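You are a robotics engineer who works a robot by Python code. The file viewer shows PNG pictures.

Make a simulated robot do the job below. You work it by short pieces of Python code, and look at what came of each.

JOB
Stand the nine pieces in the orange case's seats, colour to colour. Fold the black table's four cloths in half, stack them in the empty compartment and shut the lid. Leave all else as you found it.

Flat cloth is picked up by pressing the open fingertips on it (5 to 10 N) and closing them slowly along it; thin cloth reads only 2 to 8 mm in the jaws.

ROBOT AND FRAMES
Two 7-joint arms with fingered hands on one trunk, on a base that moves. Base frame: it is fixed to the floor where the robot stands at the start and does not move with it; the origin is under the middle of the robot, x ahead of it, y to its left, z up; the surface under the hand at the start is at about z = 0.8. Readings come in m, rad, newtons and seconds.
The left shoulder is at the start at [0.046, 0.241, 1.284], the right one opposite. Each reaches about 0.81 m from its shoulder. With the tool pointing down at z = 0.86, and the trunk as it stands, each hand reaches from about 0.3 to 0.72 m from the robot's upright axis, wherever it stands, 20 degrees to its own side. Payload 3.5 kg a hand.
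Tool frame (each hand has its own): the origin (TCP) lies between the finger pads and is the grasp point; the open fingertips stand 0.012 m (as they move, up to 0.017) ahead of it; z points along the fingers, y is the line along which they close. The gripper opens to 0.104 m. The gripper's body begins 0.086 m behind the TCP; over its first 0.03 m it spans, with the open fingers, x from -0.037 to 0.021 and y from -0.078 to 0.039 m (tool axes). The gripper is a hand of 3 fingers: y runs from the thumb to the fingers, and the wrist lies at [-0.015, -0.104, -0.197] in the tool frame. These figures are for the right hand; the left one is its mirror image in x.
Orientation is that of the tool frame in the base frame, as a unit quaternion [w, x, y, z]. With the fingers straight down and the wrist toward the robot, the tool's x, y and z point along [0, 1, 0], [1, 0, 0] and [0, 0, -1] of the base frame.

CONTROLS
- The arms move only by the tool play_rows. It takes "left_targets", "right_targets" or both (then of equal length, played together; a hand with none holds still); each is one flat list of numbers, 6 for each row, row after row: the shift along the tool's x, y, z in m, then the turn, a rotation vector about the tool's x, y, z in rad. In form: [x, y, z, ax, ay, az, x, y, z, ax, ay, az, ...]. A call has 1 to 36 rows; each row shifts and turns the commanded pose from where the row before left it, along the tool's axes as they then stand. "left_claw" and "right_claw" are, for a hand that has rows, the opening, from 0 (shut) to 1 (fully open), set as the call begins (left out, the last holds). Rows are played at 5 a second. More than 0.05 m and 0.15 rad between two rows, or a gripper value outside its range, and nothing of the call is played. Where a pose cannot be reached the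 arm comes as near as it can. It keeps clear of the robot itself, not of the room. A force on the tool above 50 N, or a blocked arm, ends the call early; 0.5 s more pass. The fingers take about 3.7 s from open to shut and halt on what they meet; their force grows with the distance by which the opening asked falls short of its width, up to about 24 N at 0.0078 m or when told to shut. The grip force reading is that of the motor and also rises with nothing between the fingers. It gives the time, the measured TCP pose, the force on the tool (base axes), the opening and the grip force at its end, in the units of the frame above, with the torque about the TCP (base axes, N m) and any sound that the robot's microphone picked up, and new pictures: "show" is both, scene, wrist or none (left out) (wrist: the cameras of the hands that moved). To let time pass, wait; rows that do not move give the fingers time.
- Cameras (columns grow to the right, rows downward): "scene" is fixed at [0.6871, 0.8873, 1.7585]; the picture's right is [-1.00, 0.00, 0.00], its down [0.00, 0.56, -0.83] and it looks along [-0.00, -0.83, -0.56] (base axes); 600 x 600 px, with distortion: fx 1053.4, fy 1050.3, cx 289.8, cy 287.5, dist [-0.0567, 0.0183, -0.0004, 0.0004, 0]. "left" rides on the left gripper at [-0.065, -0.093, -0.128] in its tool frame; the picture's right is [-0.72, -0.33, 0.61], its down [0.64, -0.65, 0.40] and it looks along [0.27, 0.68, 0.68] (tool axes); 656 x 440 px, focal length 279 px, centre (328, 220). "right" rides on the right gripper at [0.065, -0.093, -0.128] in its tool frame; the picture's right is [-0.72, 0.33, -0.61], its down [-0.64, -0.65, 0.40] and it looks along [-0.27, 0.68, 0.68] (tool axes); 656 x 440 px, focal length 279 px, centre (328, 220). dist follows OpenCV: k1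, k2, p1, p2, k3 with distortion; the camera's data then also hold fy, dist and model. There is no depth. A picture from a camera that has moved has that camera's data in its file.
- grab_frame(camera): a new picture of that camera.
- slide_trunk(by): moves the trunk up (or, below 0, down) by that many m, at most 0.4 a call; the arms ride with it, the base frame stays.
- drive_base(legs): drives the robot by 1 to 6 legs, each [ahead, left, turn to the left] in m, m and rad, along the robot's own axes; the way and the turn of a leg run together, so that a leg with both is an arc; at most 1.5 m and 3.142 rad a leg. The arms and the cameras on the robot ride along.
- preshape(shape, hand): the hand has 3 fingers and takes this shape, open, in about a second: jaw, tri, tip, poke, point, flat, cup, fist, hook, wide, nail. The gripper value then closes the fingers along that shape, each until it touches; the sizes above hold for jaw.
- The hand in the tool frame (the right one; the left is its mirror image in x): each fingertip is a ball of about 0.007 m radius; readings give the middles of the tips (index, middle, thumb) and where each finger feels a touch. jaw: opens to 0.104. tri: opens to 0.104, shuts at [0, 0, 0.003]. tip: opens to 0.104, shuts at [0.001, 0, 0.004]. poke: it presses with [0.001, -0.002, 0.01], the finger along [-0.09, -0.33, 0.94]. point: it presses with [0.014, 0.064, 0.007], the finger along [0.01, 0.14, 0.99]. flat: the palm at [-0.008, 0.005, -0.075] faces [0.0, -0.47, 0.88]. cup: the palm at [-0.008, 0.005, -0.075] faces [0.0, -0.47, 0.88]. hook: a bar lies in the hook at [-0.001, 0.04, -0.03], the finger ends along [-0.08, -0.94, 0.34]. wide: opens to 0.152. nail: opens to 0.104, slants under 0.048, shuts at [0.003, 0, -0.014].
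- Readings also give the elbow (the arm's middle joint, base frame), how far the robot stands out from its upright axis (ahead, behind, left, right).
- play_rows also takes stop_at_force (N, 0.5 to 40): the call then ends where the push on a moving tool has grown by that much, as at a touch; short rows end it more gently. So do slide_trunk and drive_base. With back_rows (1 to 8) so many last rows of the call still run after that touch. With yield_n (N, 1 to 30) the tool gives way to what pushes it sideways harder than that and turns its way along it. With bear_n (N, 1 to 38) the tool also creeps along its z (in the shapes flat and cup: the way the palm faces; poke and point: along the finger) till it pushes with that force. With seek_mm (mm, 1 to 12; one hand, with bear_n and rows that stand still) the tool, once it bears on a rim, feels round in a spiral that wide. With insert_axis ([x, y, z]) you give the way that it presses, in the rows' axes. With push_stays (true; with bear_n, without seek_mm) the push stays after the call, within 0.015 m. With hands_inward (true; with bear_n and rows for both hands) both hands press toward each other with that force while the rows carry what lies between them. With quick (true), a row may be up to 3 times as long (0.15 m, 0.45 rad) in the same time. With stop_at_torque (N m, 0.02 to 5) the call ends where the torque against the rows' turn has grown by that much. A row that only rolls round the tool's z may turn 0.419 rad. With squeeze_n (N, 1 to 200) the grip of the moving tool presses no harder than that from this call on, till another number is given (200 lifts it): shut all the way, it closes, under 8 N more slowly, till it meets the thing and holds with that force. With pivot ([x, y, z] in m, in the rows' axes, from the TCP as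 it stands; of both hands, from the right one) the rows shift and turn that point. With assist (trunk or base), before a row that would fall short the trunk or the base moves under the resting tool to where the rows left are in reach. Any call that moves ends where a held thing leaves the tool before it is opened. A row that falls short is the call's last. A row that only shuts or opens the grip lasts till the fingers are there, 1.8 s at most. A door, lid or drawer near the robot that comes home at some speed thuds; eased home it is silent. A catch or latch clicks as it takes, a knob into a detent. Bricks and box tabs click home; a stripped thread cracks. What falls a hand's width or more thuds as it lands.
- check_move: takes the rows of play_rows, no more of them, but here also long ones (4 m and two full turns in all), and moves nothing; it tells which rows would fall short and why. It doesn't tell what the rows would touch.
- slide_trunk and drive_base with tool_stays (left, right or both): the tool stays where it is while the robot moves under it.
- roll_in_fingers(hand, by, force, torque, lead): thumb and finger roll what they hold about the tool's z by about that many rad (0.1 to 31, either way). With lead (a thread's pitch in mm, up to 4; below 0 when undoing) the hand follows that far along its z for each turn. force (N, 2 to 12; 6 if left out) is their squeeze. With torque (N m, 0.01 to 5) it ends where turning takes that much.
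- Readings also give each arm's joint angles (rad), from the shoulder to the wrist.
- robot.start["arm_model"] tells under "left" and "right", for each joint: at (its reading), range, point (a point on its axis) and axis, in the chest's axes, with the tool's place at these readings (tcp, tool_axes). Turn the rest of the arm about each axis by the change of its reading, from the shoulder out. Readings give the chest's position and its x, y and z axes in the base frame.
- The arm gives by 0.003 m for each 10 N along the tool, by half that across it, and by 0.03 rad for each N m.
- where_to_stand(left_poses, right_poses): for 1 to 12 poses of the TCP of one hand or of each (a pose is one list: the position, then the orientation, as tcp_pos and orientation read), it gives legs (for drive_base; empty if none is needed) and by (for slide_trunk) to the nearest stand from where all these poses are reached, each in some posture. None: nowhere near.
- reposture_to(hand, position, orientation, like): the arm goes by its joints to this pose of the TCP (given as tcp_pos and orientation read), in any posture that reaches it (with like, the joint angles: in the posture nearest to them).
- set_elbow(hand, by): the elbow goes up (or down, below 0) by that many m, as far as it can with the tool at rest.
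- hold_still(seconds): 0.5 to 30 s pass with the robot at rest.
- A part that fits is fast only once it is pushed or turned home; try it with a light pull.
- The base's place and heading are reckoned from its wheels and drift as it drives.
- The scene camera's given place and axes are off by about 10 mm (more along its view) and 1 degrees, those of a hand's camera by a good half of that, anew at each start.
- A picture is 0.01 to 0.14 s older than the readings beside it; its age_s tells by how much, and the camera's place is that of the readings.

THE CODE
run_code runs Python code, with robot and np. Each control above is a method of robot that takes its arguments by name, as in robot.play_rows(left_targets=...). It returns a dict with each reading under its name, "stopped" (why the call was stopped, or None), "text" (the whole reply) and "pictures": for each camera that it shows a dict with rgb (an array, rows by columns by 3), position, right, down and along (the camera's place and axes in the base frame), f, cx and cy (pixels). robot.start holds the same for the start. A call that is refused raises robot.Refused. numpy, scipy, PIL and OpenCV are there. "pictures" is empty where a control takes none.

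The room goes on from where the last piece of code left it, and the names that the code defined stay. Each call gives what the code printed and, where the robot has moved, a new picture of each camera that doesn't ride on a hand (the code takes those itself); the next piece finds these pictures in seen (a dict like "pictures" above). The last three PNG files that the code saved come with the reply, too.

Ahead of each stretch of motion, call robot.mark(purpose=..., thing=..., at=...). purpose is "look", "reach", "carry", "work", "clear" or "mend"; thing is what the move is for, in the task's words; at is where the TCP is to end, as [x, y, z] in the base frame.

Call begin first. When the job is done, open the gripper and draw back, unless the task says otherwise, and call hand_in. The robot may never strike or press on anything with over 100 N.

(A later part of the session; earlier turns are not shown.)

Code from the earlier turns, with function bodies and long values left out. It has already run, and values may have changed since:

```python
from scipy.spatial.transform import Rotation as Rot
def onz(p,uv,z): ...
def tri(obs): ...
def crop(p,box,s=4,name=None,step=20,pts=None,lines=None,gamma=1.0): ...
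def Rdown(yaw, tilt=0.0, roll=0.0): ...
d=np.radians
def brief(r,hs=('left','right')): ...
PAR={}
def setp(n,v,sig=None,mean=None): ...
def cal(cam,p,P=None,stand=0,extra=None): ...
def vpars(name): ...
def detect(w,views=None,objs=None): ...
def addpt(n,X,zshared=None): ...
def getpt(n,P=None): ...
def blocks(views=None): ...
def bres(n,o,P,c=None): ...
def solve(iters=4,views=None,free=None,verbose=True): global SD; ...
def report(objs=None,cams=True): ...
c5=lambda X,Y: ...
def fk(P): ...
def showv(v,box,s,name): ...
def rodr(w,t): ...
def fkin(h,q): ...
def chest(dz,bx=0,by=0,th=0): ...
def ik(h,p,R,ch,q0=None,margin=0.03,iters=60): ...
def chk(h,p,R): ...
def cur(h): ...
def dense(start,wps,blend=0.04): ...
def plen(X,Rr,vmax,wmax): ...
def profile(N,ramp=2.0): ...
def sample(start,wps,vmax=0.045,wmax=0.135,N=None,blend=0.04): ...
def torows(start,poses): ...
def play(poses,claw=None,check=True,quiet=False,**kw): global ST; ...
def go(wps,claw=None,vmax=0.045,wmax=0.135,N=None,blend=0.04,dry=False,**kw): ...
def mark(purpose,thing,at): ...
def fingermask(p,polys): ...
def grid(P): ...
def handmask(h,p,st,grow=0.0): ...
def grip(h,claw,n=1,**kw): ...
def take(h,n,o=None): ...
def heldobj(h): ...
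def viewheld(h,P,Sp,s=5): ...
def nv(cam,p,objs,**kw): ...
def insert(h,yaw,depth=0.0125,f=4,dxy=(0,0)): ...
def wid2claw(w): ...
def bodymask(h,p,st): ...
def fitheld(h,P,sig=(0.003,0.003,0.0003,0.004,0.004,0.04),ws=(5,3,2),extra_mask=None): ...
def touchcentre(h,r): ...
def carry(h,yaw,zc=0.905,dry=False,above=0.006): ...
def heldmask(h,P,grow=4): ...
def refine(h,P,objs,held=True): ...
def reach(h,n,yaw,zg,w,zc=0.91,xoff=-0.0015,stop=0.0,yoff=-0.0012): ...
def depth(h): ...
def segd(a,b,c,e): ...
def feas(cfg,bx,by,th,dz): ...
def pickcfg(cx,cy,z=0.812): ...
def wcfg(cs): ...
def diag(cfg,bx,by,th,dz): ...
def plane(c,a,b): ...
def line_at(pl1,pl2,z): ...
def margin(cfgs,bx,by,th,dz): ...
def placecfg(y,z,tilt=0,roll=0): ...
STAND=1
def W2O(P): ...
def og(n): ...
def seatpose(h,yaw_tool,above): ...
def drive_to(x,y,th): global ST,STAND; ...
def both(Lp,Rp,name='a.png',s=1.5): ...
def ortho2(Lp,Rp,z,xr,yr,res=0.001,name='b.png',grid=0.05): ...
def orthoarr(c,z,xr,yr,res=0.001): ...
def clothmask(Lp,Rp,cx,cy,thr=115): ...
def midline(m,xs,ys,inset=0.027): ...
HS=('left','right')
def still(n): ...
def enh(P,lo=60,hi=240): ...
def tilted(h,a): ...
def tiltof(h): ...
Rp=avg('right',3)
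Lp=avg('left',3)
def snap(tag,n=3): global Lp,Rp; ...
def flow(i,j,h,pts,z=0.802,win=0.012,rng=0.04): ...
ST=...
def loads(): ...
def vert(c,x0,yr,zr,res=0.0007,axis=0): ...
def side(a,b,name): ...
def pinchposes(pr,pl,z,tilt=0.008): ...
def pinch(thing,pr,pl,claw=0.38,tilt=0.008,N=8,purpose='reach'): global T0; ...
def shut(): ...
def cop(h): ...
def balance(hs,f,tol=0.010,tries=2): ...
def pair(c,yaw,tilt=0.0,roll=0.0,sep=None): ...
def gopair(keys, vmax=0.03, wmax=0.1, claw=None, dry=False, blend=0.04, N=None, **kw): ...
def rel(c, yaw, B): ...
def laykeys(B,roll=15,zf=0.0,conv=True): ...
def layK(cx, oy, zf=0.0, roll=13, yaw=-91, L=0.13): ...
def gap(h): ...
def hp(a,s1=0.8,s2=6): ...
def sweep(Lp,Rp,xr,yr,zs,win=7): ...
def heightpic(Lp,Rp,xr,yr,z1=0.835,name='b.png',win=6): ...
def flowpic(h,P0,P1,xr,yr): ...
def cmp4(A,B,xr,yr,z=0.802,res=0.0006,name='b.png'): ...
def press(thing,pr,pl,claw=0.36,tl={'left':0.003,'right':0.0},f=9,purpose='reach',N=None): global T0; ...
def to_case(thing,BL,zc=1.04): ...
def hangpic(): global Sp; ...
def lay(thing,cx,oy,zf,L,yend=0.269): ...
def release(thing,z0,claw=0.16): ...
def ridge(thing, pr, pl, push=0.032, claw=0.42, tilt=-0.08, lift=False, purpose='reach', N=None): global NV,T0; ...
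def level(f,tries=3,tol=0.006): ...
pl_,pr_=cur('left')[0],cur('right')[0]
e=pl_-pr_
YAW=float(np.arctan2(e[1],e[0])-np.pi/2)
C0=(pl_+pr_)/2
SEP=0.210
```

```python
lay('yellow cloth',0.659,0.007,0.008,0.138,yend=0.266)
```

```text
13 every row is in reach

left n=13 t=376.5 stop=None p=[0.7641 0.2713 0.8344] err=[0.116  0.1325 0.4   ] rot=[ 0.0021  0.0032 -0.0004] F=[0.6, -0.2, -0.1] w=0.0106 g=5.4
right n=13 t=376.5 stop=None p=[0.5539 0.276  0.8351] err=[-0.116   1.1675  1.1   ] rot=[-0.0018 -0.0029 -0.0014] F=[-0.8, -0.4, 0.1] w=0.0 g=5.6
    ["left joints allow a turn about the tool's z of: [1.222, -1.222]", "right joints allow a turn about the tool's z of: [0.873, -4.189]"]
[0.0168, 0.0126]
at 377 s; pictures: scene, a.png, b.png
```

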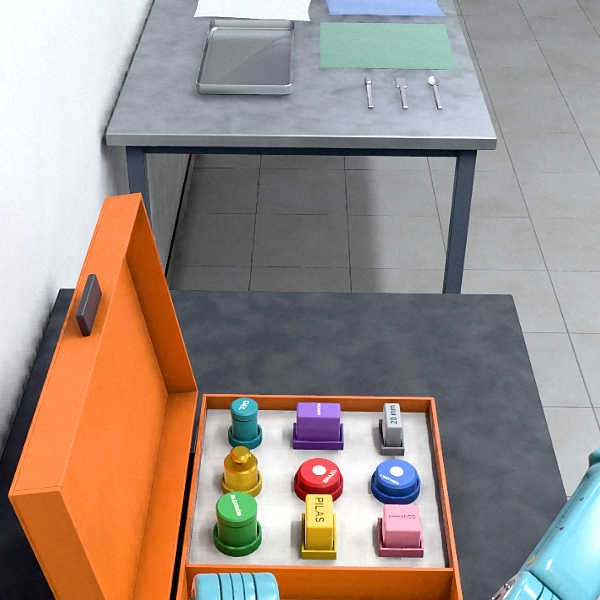

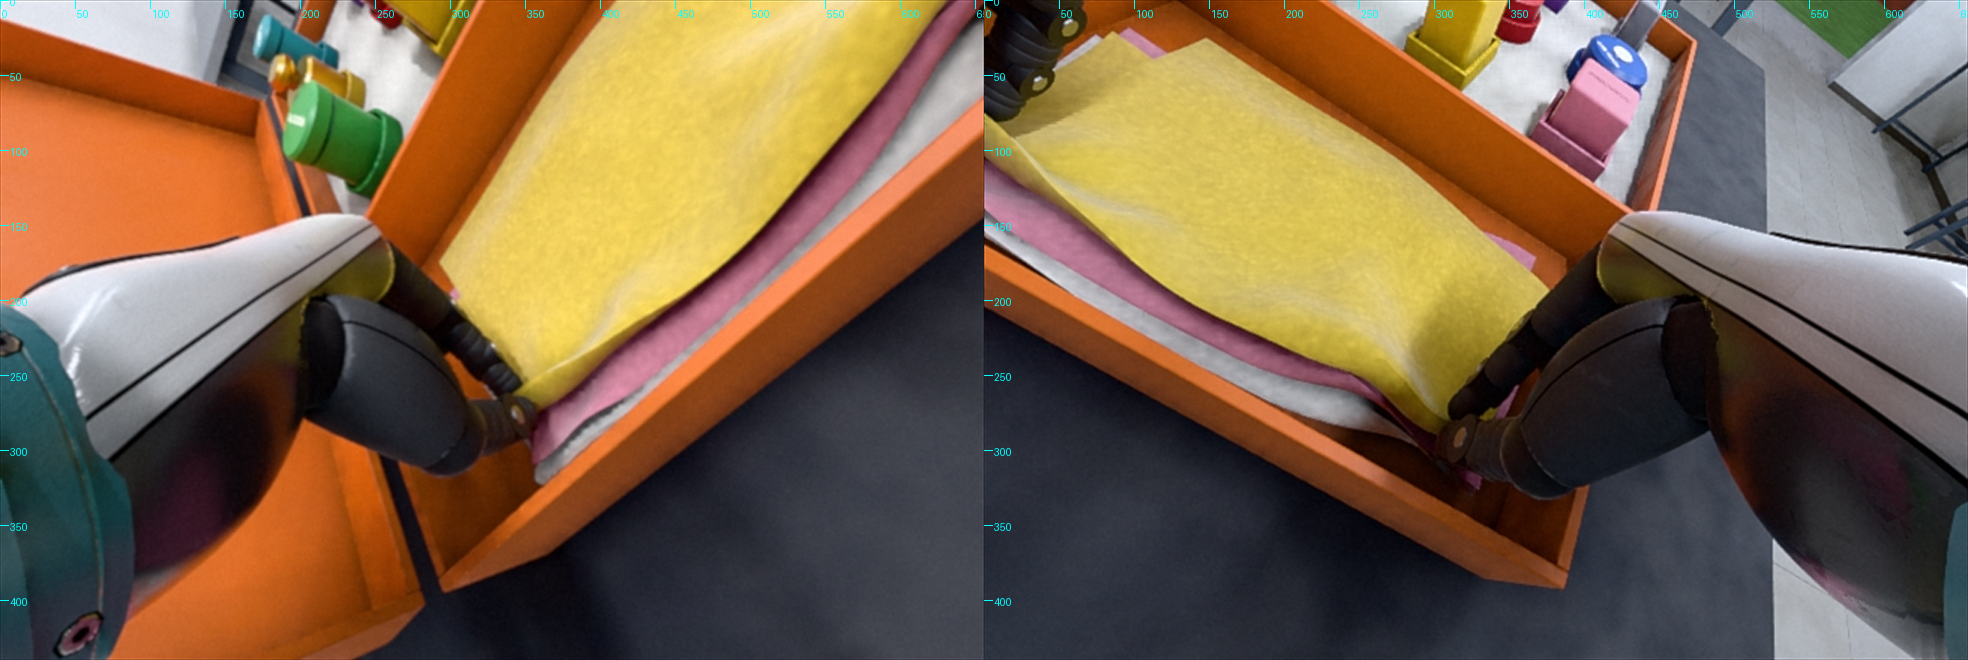

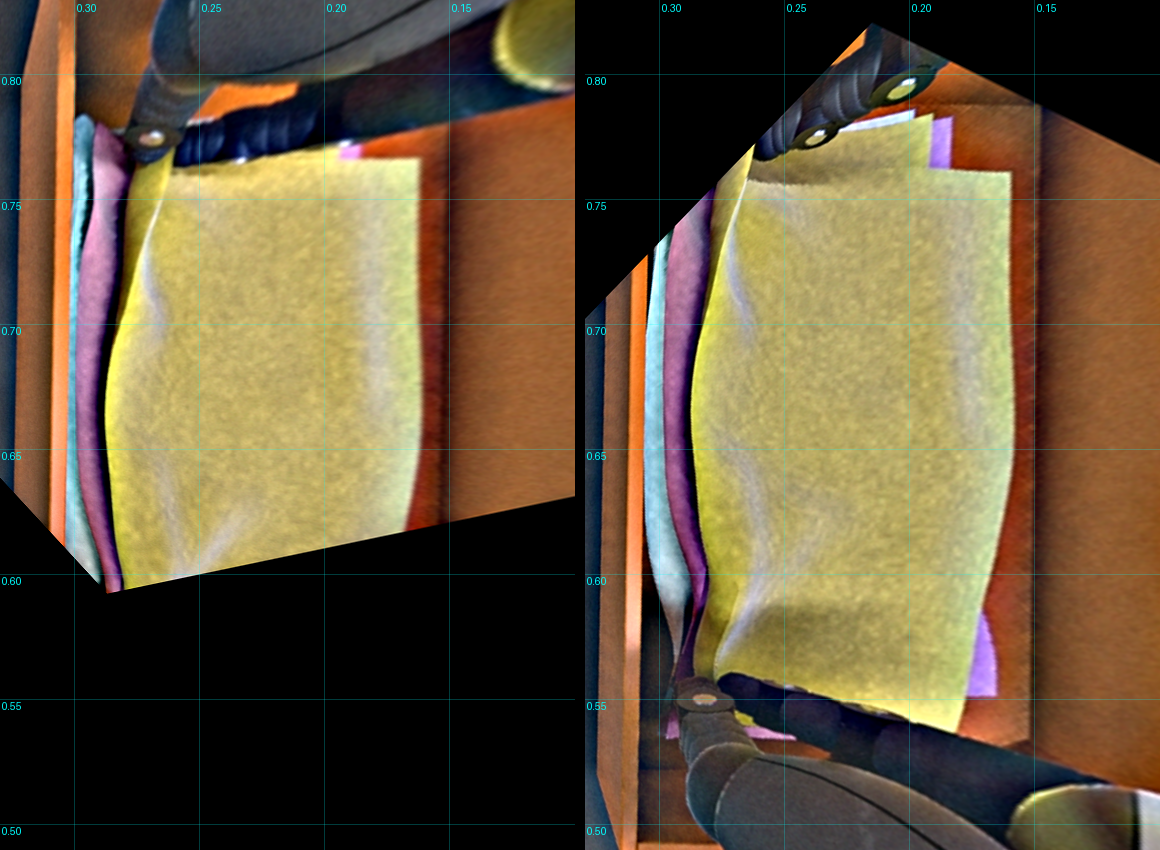

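```python
release('yellow cloth',0.817)
```

```text
left n=6 t=379.7 stop=None p=[0.744  0.274  0.9752] err=[-0.6004 -0.1514  0.2   ] rot=[-0.0053 -0.0081  0.0006] F=[0.0, -0.1, 0.3] w=0.0171 g=0.1
right n=6 t=379.7 stop=None p=[0.5351 0.255  0.9751] err=[-0.2996 -0.8486  0.1   ] rot=[0.002  0.0063 0.0013] F=[-0.4, -0.4, -0.3] w=0.016 g=0.1
    ["left joints allow a turn about the tool's z of: [1.745, -3.316]", "right joints allow a turn about the tool's z of: [0.873, -4.887]"]
at 380 s; pictures: scene, a.png, b.png
```

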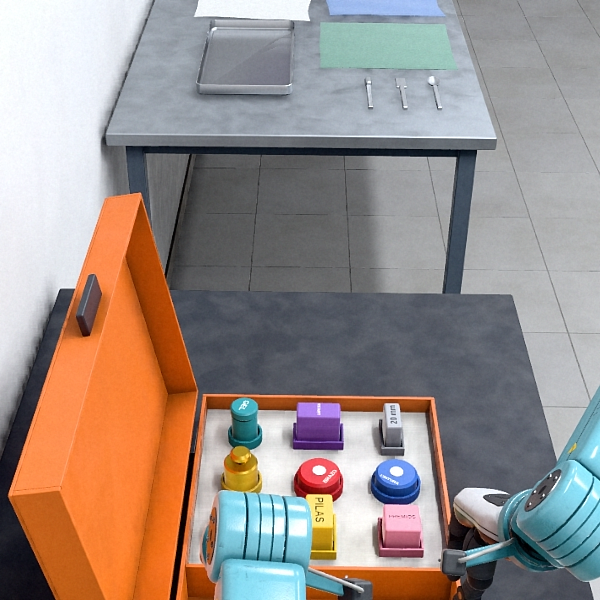

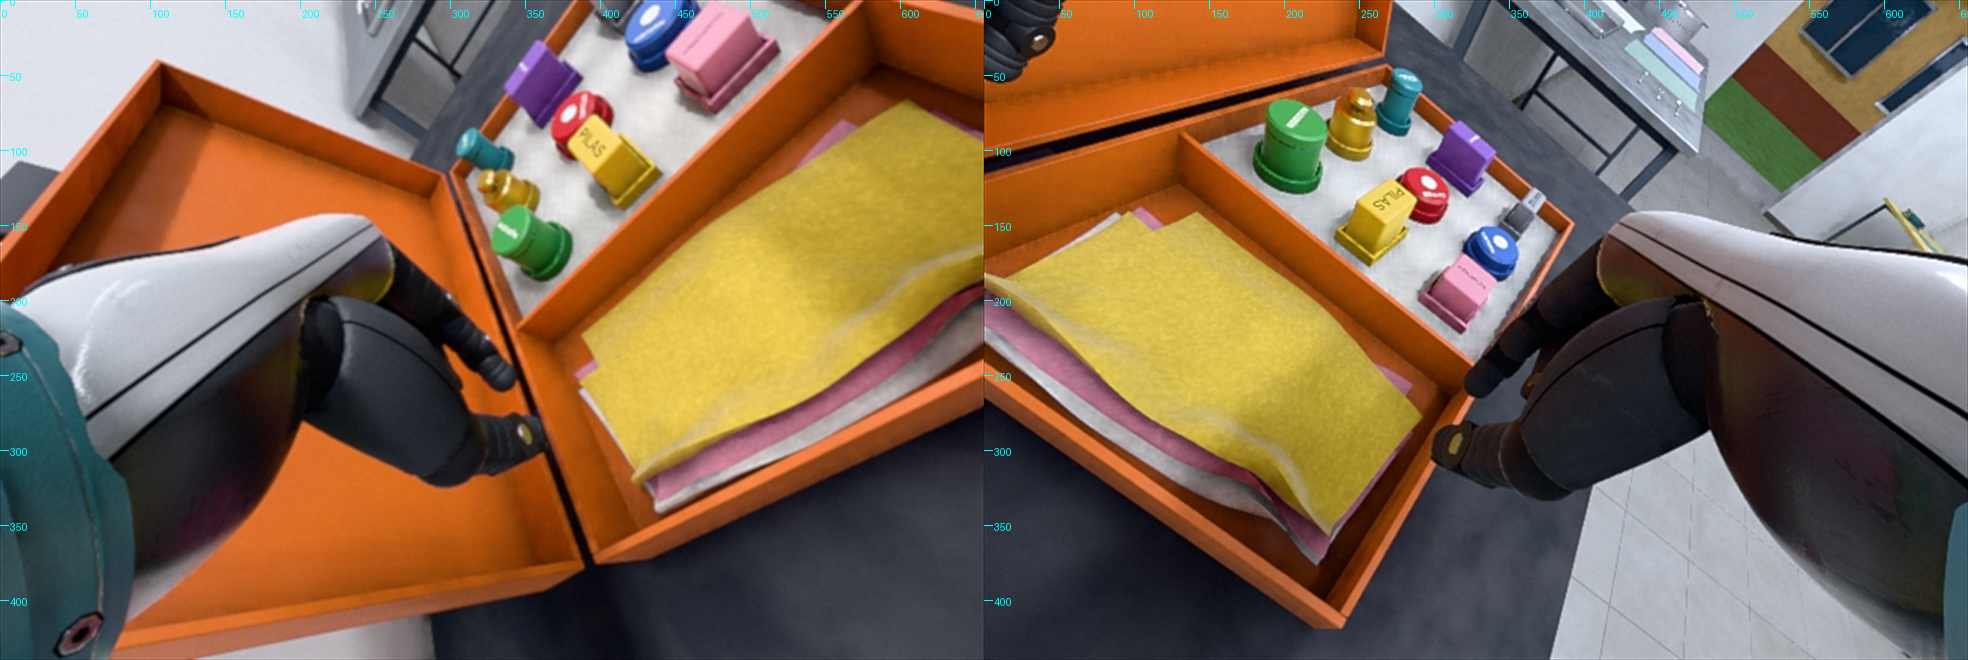

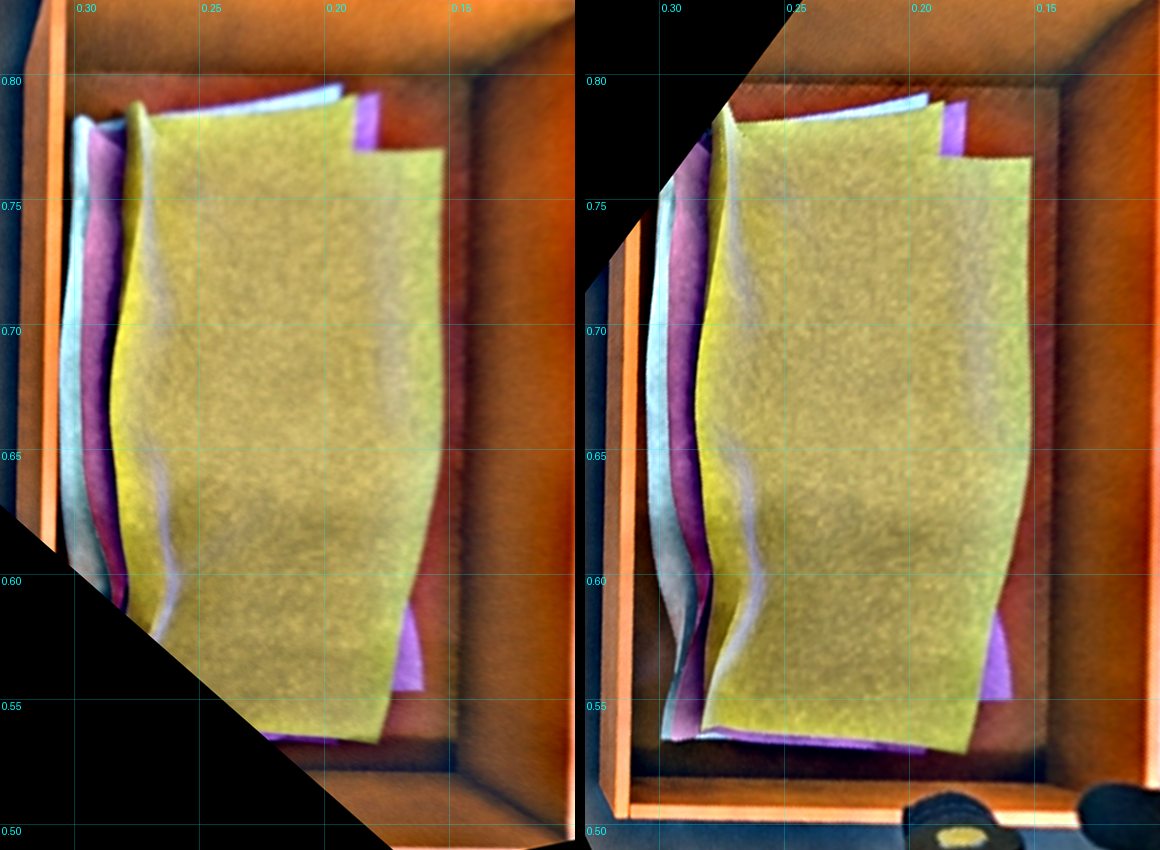

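```python
snap('released',6)
cl,cr=cal('left',Lp),cal('right',Rp)
side(crop(enh(Lp),(370,200,440,290),s=9,step=10),crop(enh(Rp),(80,120,170,180),s=9,step=10),'c.png')
side(crop(enh(Lp),(540,50,656,130),s=7,step=10),crop(enh(Rp),(240,230,320,320),s=7,step=10),'b.png')
print(tri([(cl,(581/1.5,335/1.5)),(cr,((1199-984)/1.5,212/1.5))]),tri([(cl,(580/1.5,383/1.5)),(cr,((1129-984)/1.5,211/1.5))]))
```

```text
(array([0.7808, 0.1354, 0.7932]), [0.34036436309415563, 0.3672339911913883]) (array([0.7993, 0.1797, 0.8025]), [0.8373943661511264, 0.9444921486103524])
at 380 s; pictures: c.png, b.png
```

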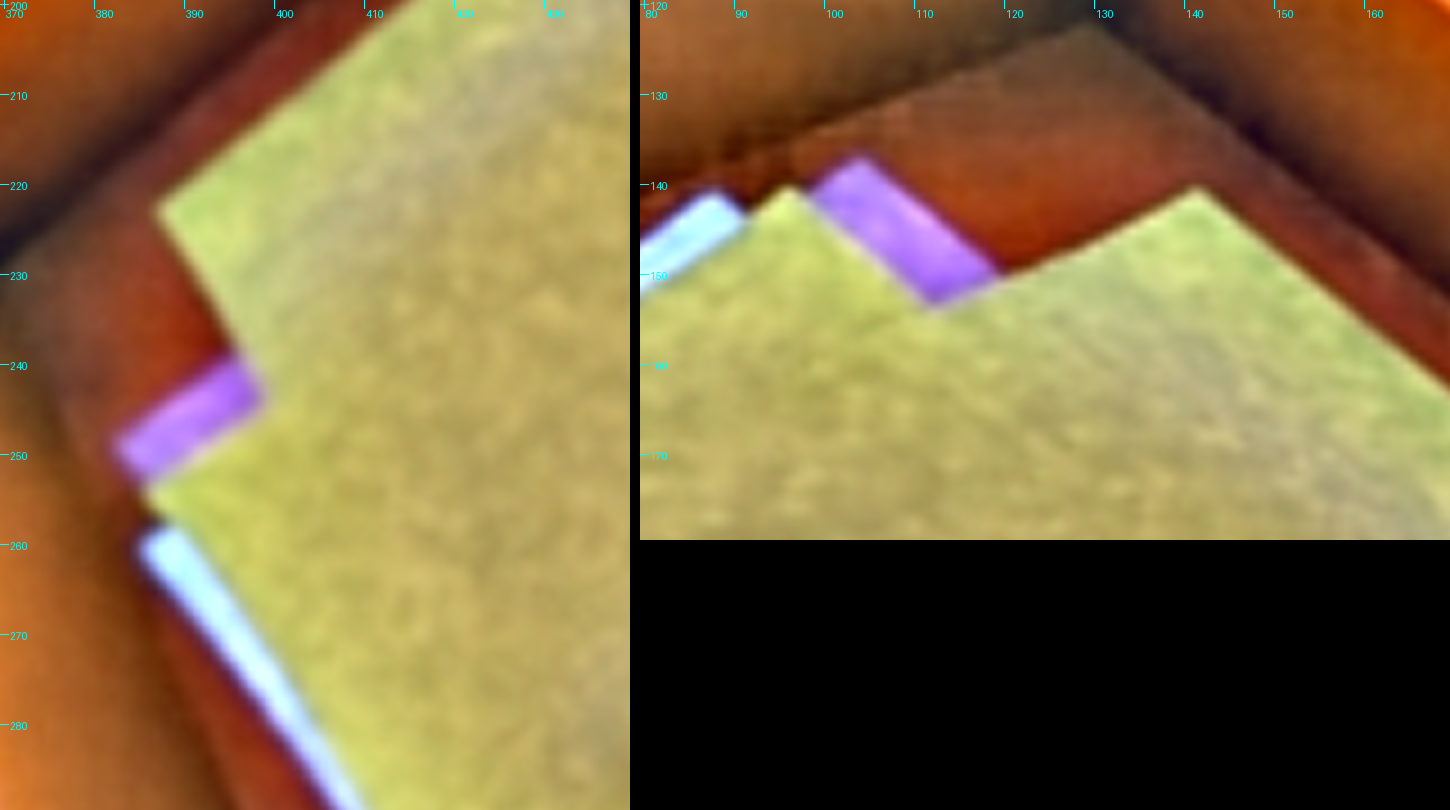

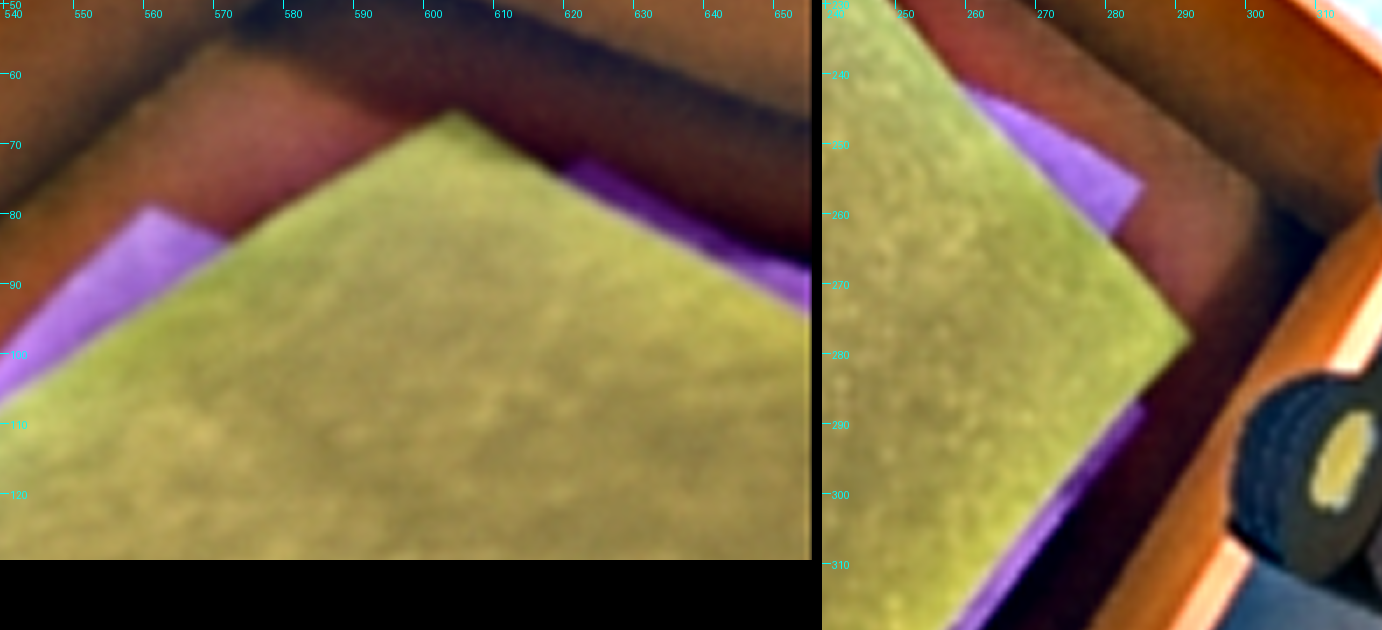

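```python
for z1,z2 in ((0.806,0.811),(0.808,0.814)):
    a=[onz(cl,[(386.5,222.7)],z1)[0],onz(cr,[(141.5,140.3)],z1)[0]]; b=[onz(cl,[(385.5,254)],z2)[0],onz(cr,[(96,140)],z2)[0]]
    print(a,b,[np.linalg.norm(a[i]-b[i]) for i in (0,1)])
print(tri([(cl,(386.5,222.7)),(cr,(141.5,140.3))]),tri([(cl,(385.5,254)),(cr,(96,140))]),tri([(cl,(604.5,65)),(cr,(292.7,278))]))
```

```text
[array([0.7756, 0.1439, 0.806 ]), array([0.7747, 0.144 , 0.806 ])] [array([0.7951, 0.1836, 0.811 ]), array([0.7946, 0.1831, 0.811 ])] [np.float64(0.04447714920925306), np.float64(0.04414438490241838)]
[array([0.7748, 0.1454, 0.808 ]), array([0.7734, 0.1454, 0.808 ])] [array([0.7935, 0.1855, 0.814 ]), array([0.7923, 0.1848, 0.814 ])] [np.float64(0.044653128637766146), np.float64(0.04415325642464548)]
(array([0.7769, 0.1418, 0.803 ]), [0.09843796153764692, 0.10626929017742731]) (array([0.7965, 0.1818, 0.8084]), [0.1205609747255355, 0.13572034152277623]) (array([0.526 , 0.1695, 0.8022]), [0.059573142461111894, 0.03769340121379966])
at 380 s; pictures: none, as the robot has not moved
```

```python
Rq=Rdown(d(-91),-0.07,d(19)); o=np.array([-0.014,0.064,0.007]); ct=np.array([0.763,0.1525,0.803])
Q=ct-Rq@o; print(Q)
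mark('mend','yellow cloth',Q)
ST=robot.preshape(shape='point',hand='left'); print(ST['left_fingertips'],ST['left_grip_width'])
go({'left':[(Q+[0,0.004,0.085],Rq)]},vmax=0.035)
snap('point',3); both(Lp,Rp)
go({'left':[(Q+[0,0,0.006],Rq)]},dry=True)
```

```text
[0.7751 0.2154 0.8186]
[[-0.0142, 0.0684, -0.0031], [0.0099, -0.0067, -0.0549], [-0.0181, 0.0449, -0.0237]] 0.0
left n=5 t=382.7 stop=None p=[0.7749 0.2193 0.9032] err=[-0.1572 -0.0607 -0.4256] rot=[0.0017 0.0025 0.0011] F=[0.7, 0.3, 0.4] w=0.0 g=0.1
    ["left joints allow a turn about the tool's z of: [1.047, -2.269]"]
4 every row is in reach
left fingertips at the last pose, as now bent (base frame): [[0.761, 0.154, 0.816], [0.766, 0.219, 0.882], [0.748, 0.184, 0.842]]
at 383 s; pictures: scene, a.png
```

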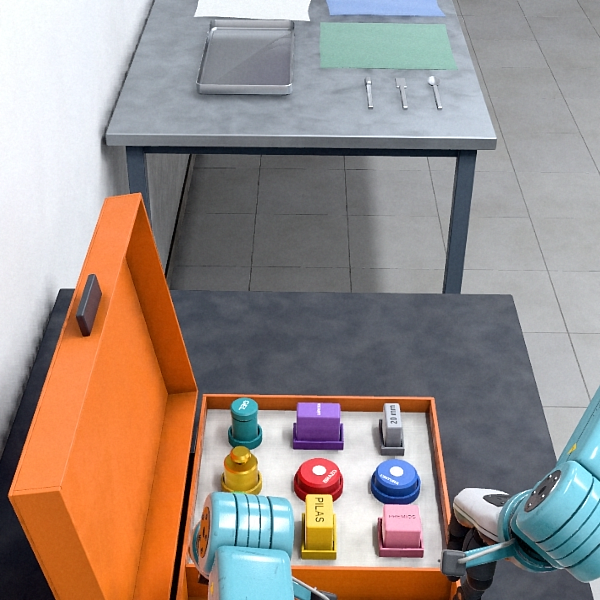

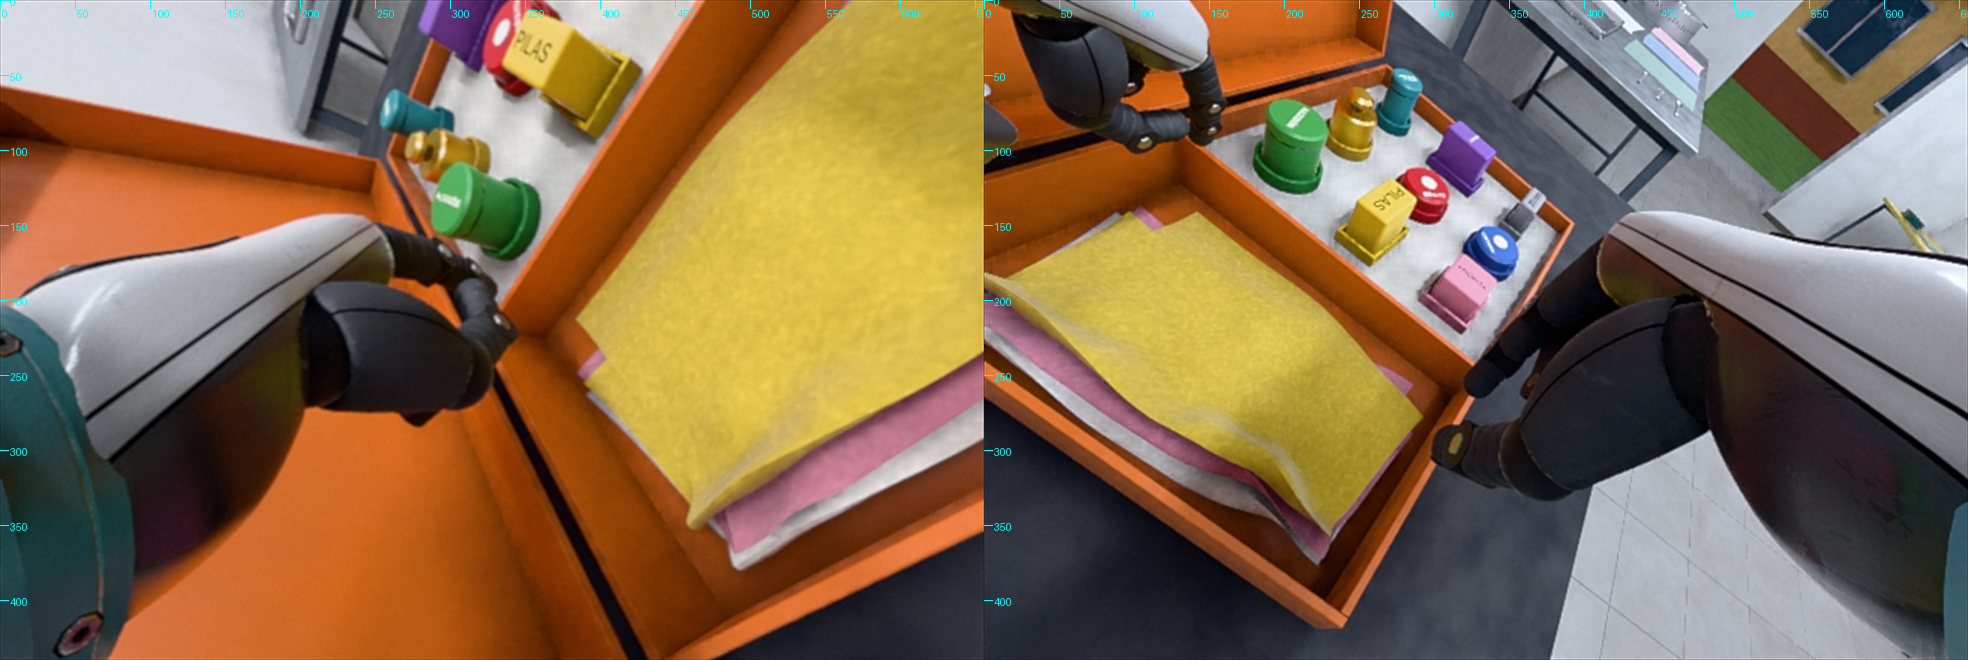

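```python
h='left'
go({h:[(Q+[0,0.001,0.03],Rq,0.01),(Q+[0,0,0.003],Rq)]},vmax=0.025)
play({h:[cur(h)]*4},check=False,bear_n=5); print(ST[h+'_fingertips'],ST.get(h+'_touch'))
snap('nudge0',2); A=crop(enh(Rp),(40,60,220,220),s=4)
p,R=cur(h)
play({h:[(p+np.array([0.004,0.018,0])*f,R) for f in (0.15,0.45,0.75,1.0)]},bear_n=5)
snap('nudge1',2); B=crop(enh(Rp),(40,60,220,220),s=4)
mark('clear','yellow cloth',[0.744,0.26,0.975])
go({h:[(cur(h)[0]+[0,0,0.05],R,0.02),(np.array([0.744,0.26,0.975]),Rdown(d(-85),0,d(10)))]},vmax=0.035)
side(A,B,'c.png')
snap('nudged',4); both(Lp,Rp); ortho2(enh(Lp),enh(Rp),0.81,(0.49,0.83),(0.1,0.33),res=0.0004)
```

```text
left n=5 t=384.2 stop=None p=[0.7747 0.2158 0.822 ] err=[-0.3572  0.4393  0.3744] rot=[ 0.002   0.0026 -0.0008] F=[0.7, 0.5, 0.5] w=0.0 g=0.1
    ["left joints allow a turn about the tool's z of: [1.047, -2.443]"]
left n=4 t=385.5 stop=None p=[0.7759 0.2148 0.8193] err=[ 1.2 -1.  -2.7] rot=[-0.0102  0.0001  0.0003] F=[0.9, 0.4, 3.9] w=0.096 g=0.0
    ['left_mean force: [0.59, 0.53, 2.86]', 'left_touch: [[-0.0169, 0.068, 0.0053], -, -]', 'right_mean force: [-0.41, -0.13, -0.18]', "left joints allow a turn about the tool's z of: [0.873, -2.443]"]
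[[-0.013, 0.0626, -0.001], [0.0107, -0.0065, -0.0566], [-0.0182, 0.0306, -0.0267]] [[-0.0169, 0.068, 0.0053], None, None]
left n=4 t=386.8 stop=None p=[0.7799 0.2315 0.8191] err=[ 0.  -1.3 -0.2] rot=[-0.0059  0.0001 -0.001 ] F=[0.5, -0.8, 5.2] w=0.0 g=0.0
    ['left_touch: [[-0.0181, 0.0685, 0.005], -, -]', "left joints allow a turn about the tool's z of: [1.047, -2.618]"]
left n=7 t=388.5 stop=None p=[0.7441 0.2602 0.9723] err=[ 0.1  0.2 -2.7] rot=[ 0.0148  0.0007 -0.0036] F=[0.7, 0.0, -0.3] w=0.0 g=0.1
    ["left joints allow a turn about the tool's z of: [1.571, -2.967]"]
at 389 s; pictures: scene, c.png, a.png, b.png
```

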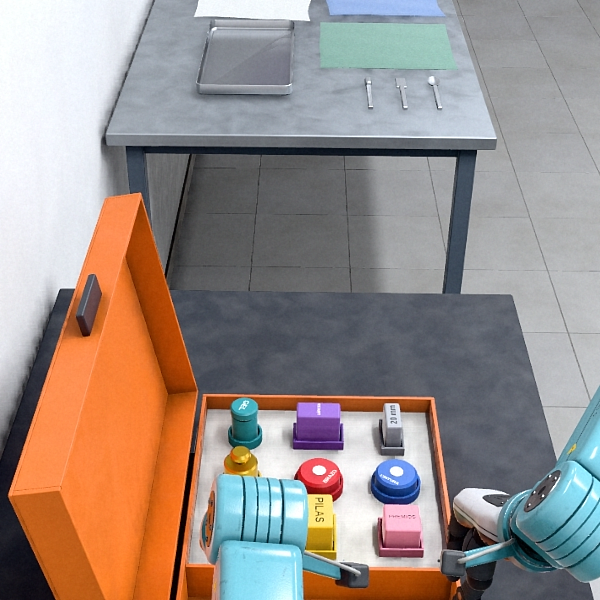

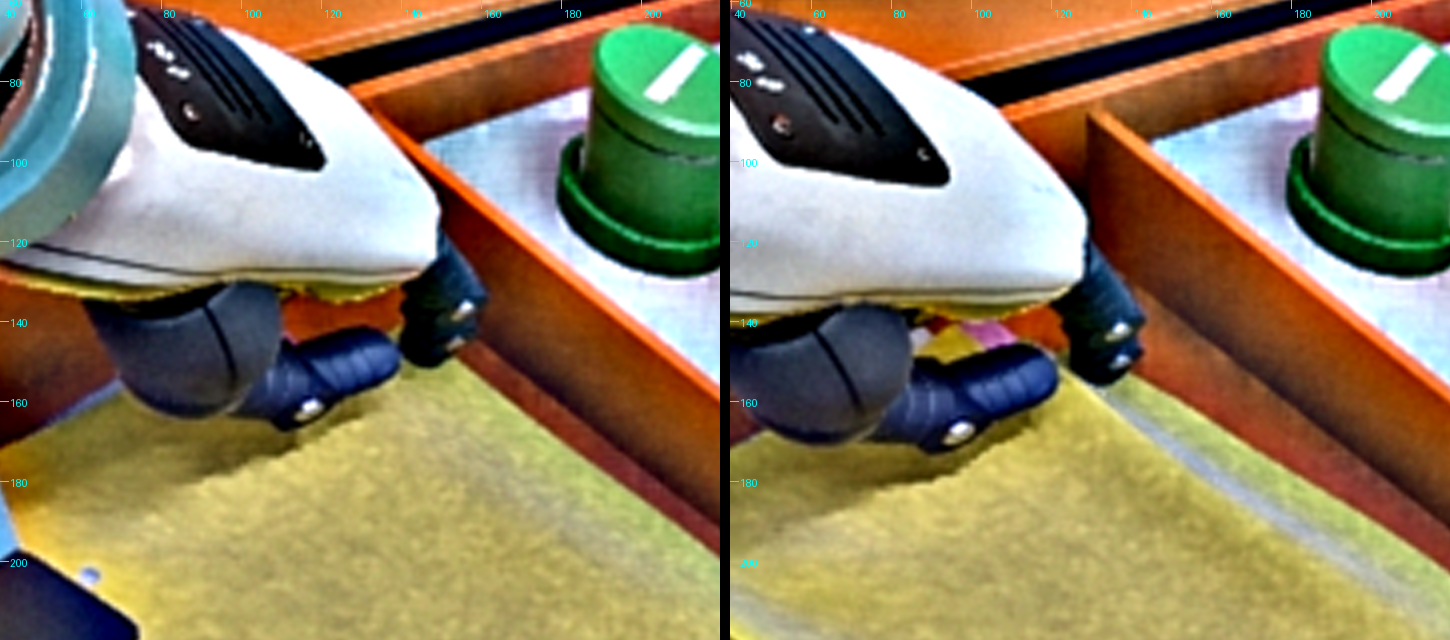

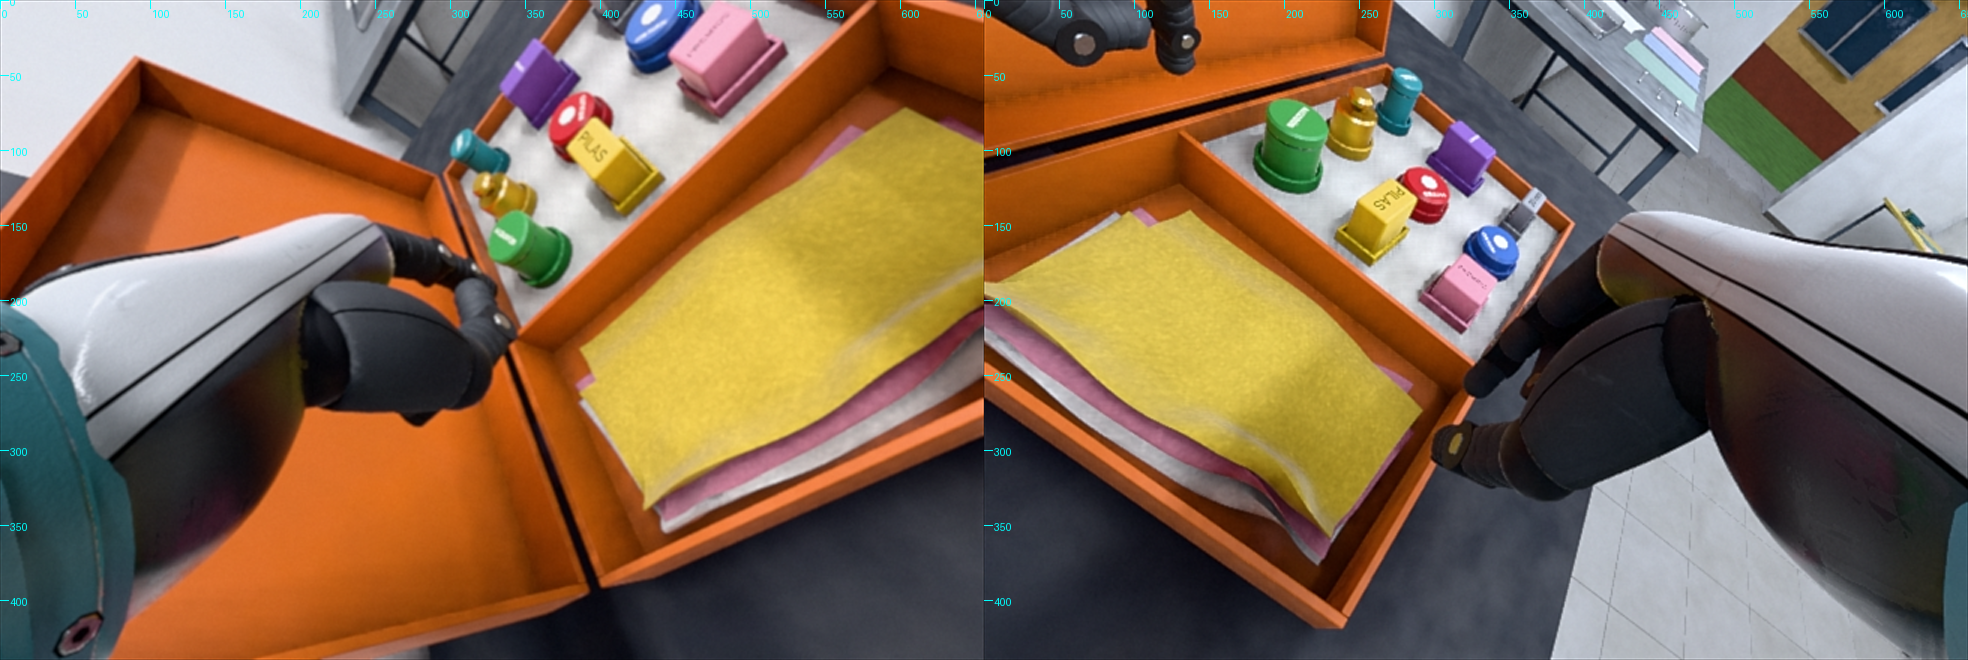

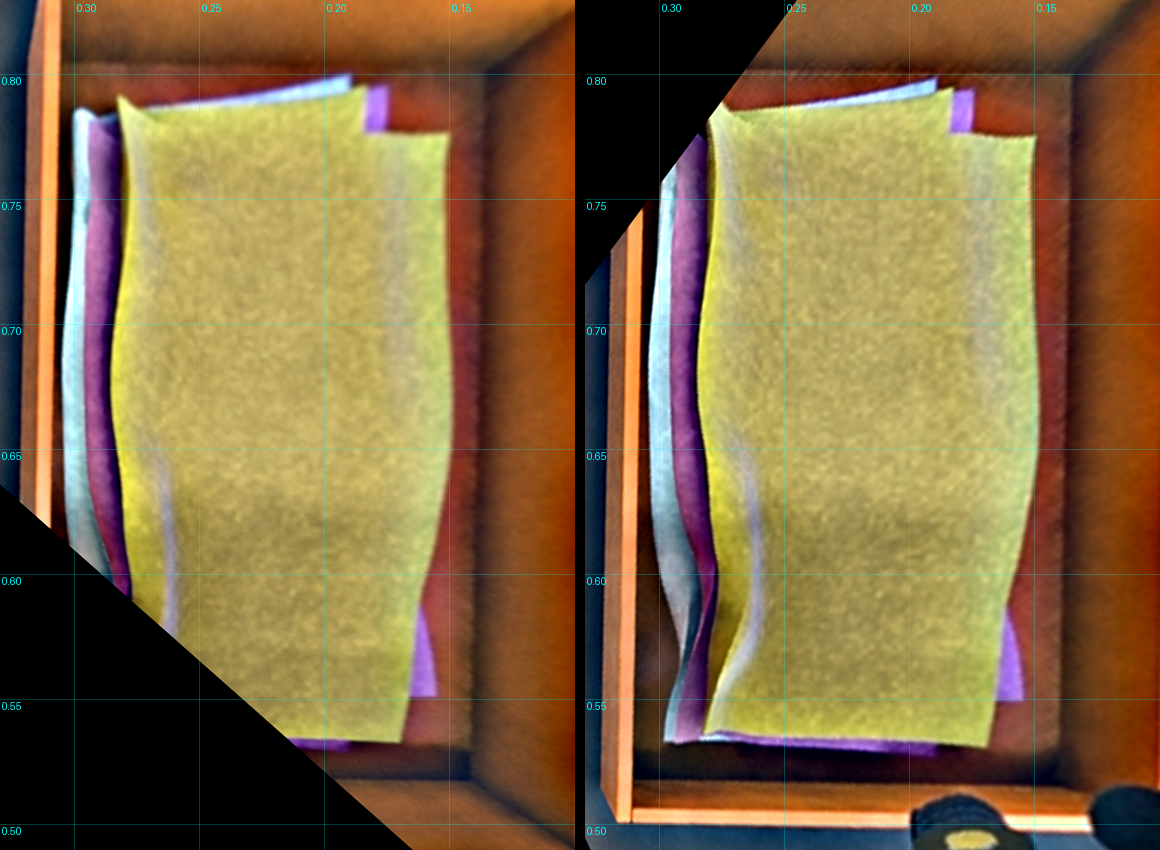

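```python
def drive_via(pts):
    global ST,STAND
    bx,by,bt=ST['robot x, y, heading']; legs=[]
    for x,y,th in pts:
        dth=th-bt; v=Rot.from_euler('z',-bt).apply([x-bx,y-by,0])[:2]
        if abs(dth)>1e-3: v=np.linalg.solve(np.array([[np.sin(dth),-(1-np.cos(dth))],[1-np.cos(dth),np.sin(dth)]])/dth,v)
        legs.append([float(v[0]),float(v[1]),float(dth)]); bx,by,bt=x,y,th
    ST=robot.drive_base(legs=legs); STAND+=1
    for i in range(3): setp(f'st{STAND}.{i}',PAR[f'st{STAND-1}.{i}'],0.015)
    brief(ST); print(ST['robot x, y, heading'],'wanted',pts[-1])
BG=(0.148,0.812,0.0)
mark('reach','green cloth',[0.835,0.71,0.815])
ST=robot.preshape(shape='tip',hand='left')
SEP=0.21
c,y=rel((0.68,0.812,0.97),0.0,BG)
gopair([(c,y,0,0)],vmax=0.04,wmax=0.13,claw={h:0.27 for h in HS},squeeze_n=16)
drive_via([(0.135,0.66,d(-22)),BG])
snap('green_look',6); both(Lp,Rp)
ortho2(enh(Lp),enh(Rp),0.801,(0.67,1.0),(0.65,0.98),res=0.0004)
```

```text
left n=8 t=391.6 stop=None p=[0.6001 0.2153 0.97  ] err=[ 0.5945 -0.9031  0.    ] rot=[ 0.0026 -0.0011  0.0044] F=[0.2, 0.2, 0.5] w=0.0259 g=0.0
right n=8 t=391.6 stop=None p=[0.4541 0.0645 0.97  ] err=[ 0.3299 -0.5039  0.    ] rot=[-0.0037 -0.0016 -0.0001] F=[0.1, 0.3, 0.1] w=0.0264 g=0.1
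    ["left joints allow a turn about the tool's z of: [3.491, -2.443]", "right joints allow a turn about the tool's z of: [2.269, -3.665]"]
t=394.8 stopped=None
 left: p=[0.6796 0.9187 0.97  ] F=[-0.1, 0.6, -0.2] w=0.027 g=0.2 elbow=[0.501, 1.194, 1.102] q=[1.623, 0.552, -1.288, 1.984, 0.906, -1.67, 1.297]
 right: p=[0.6803 0.7089 0.9699] F=[0.0, 0.1, 0.2] w=0.0264 g=0.1 elbow=[0.495, 0.428, 1.194] q=[2.023, 0.616, -1.754, 2.016, 1.098, -1.361, 1.485]
[0.1492, 0.8144, 0.012] wanted (0.148, 0.812, 0.0)
at 395 s; pictures: scene, a.png, b.png
```

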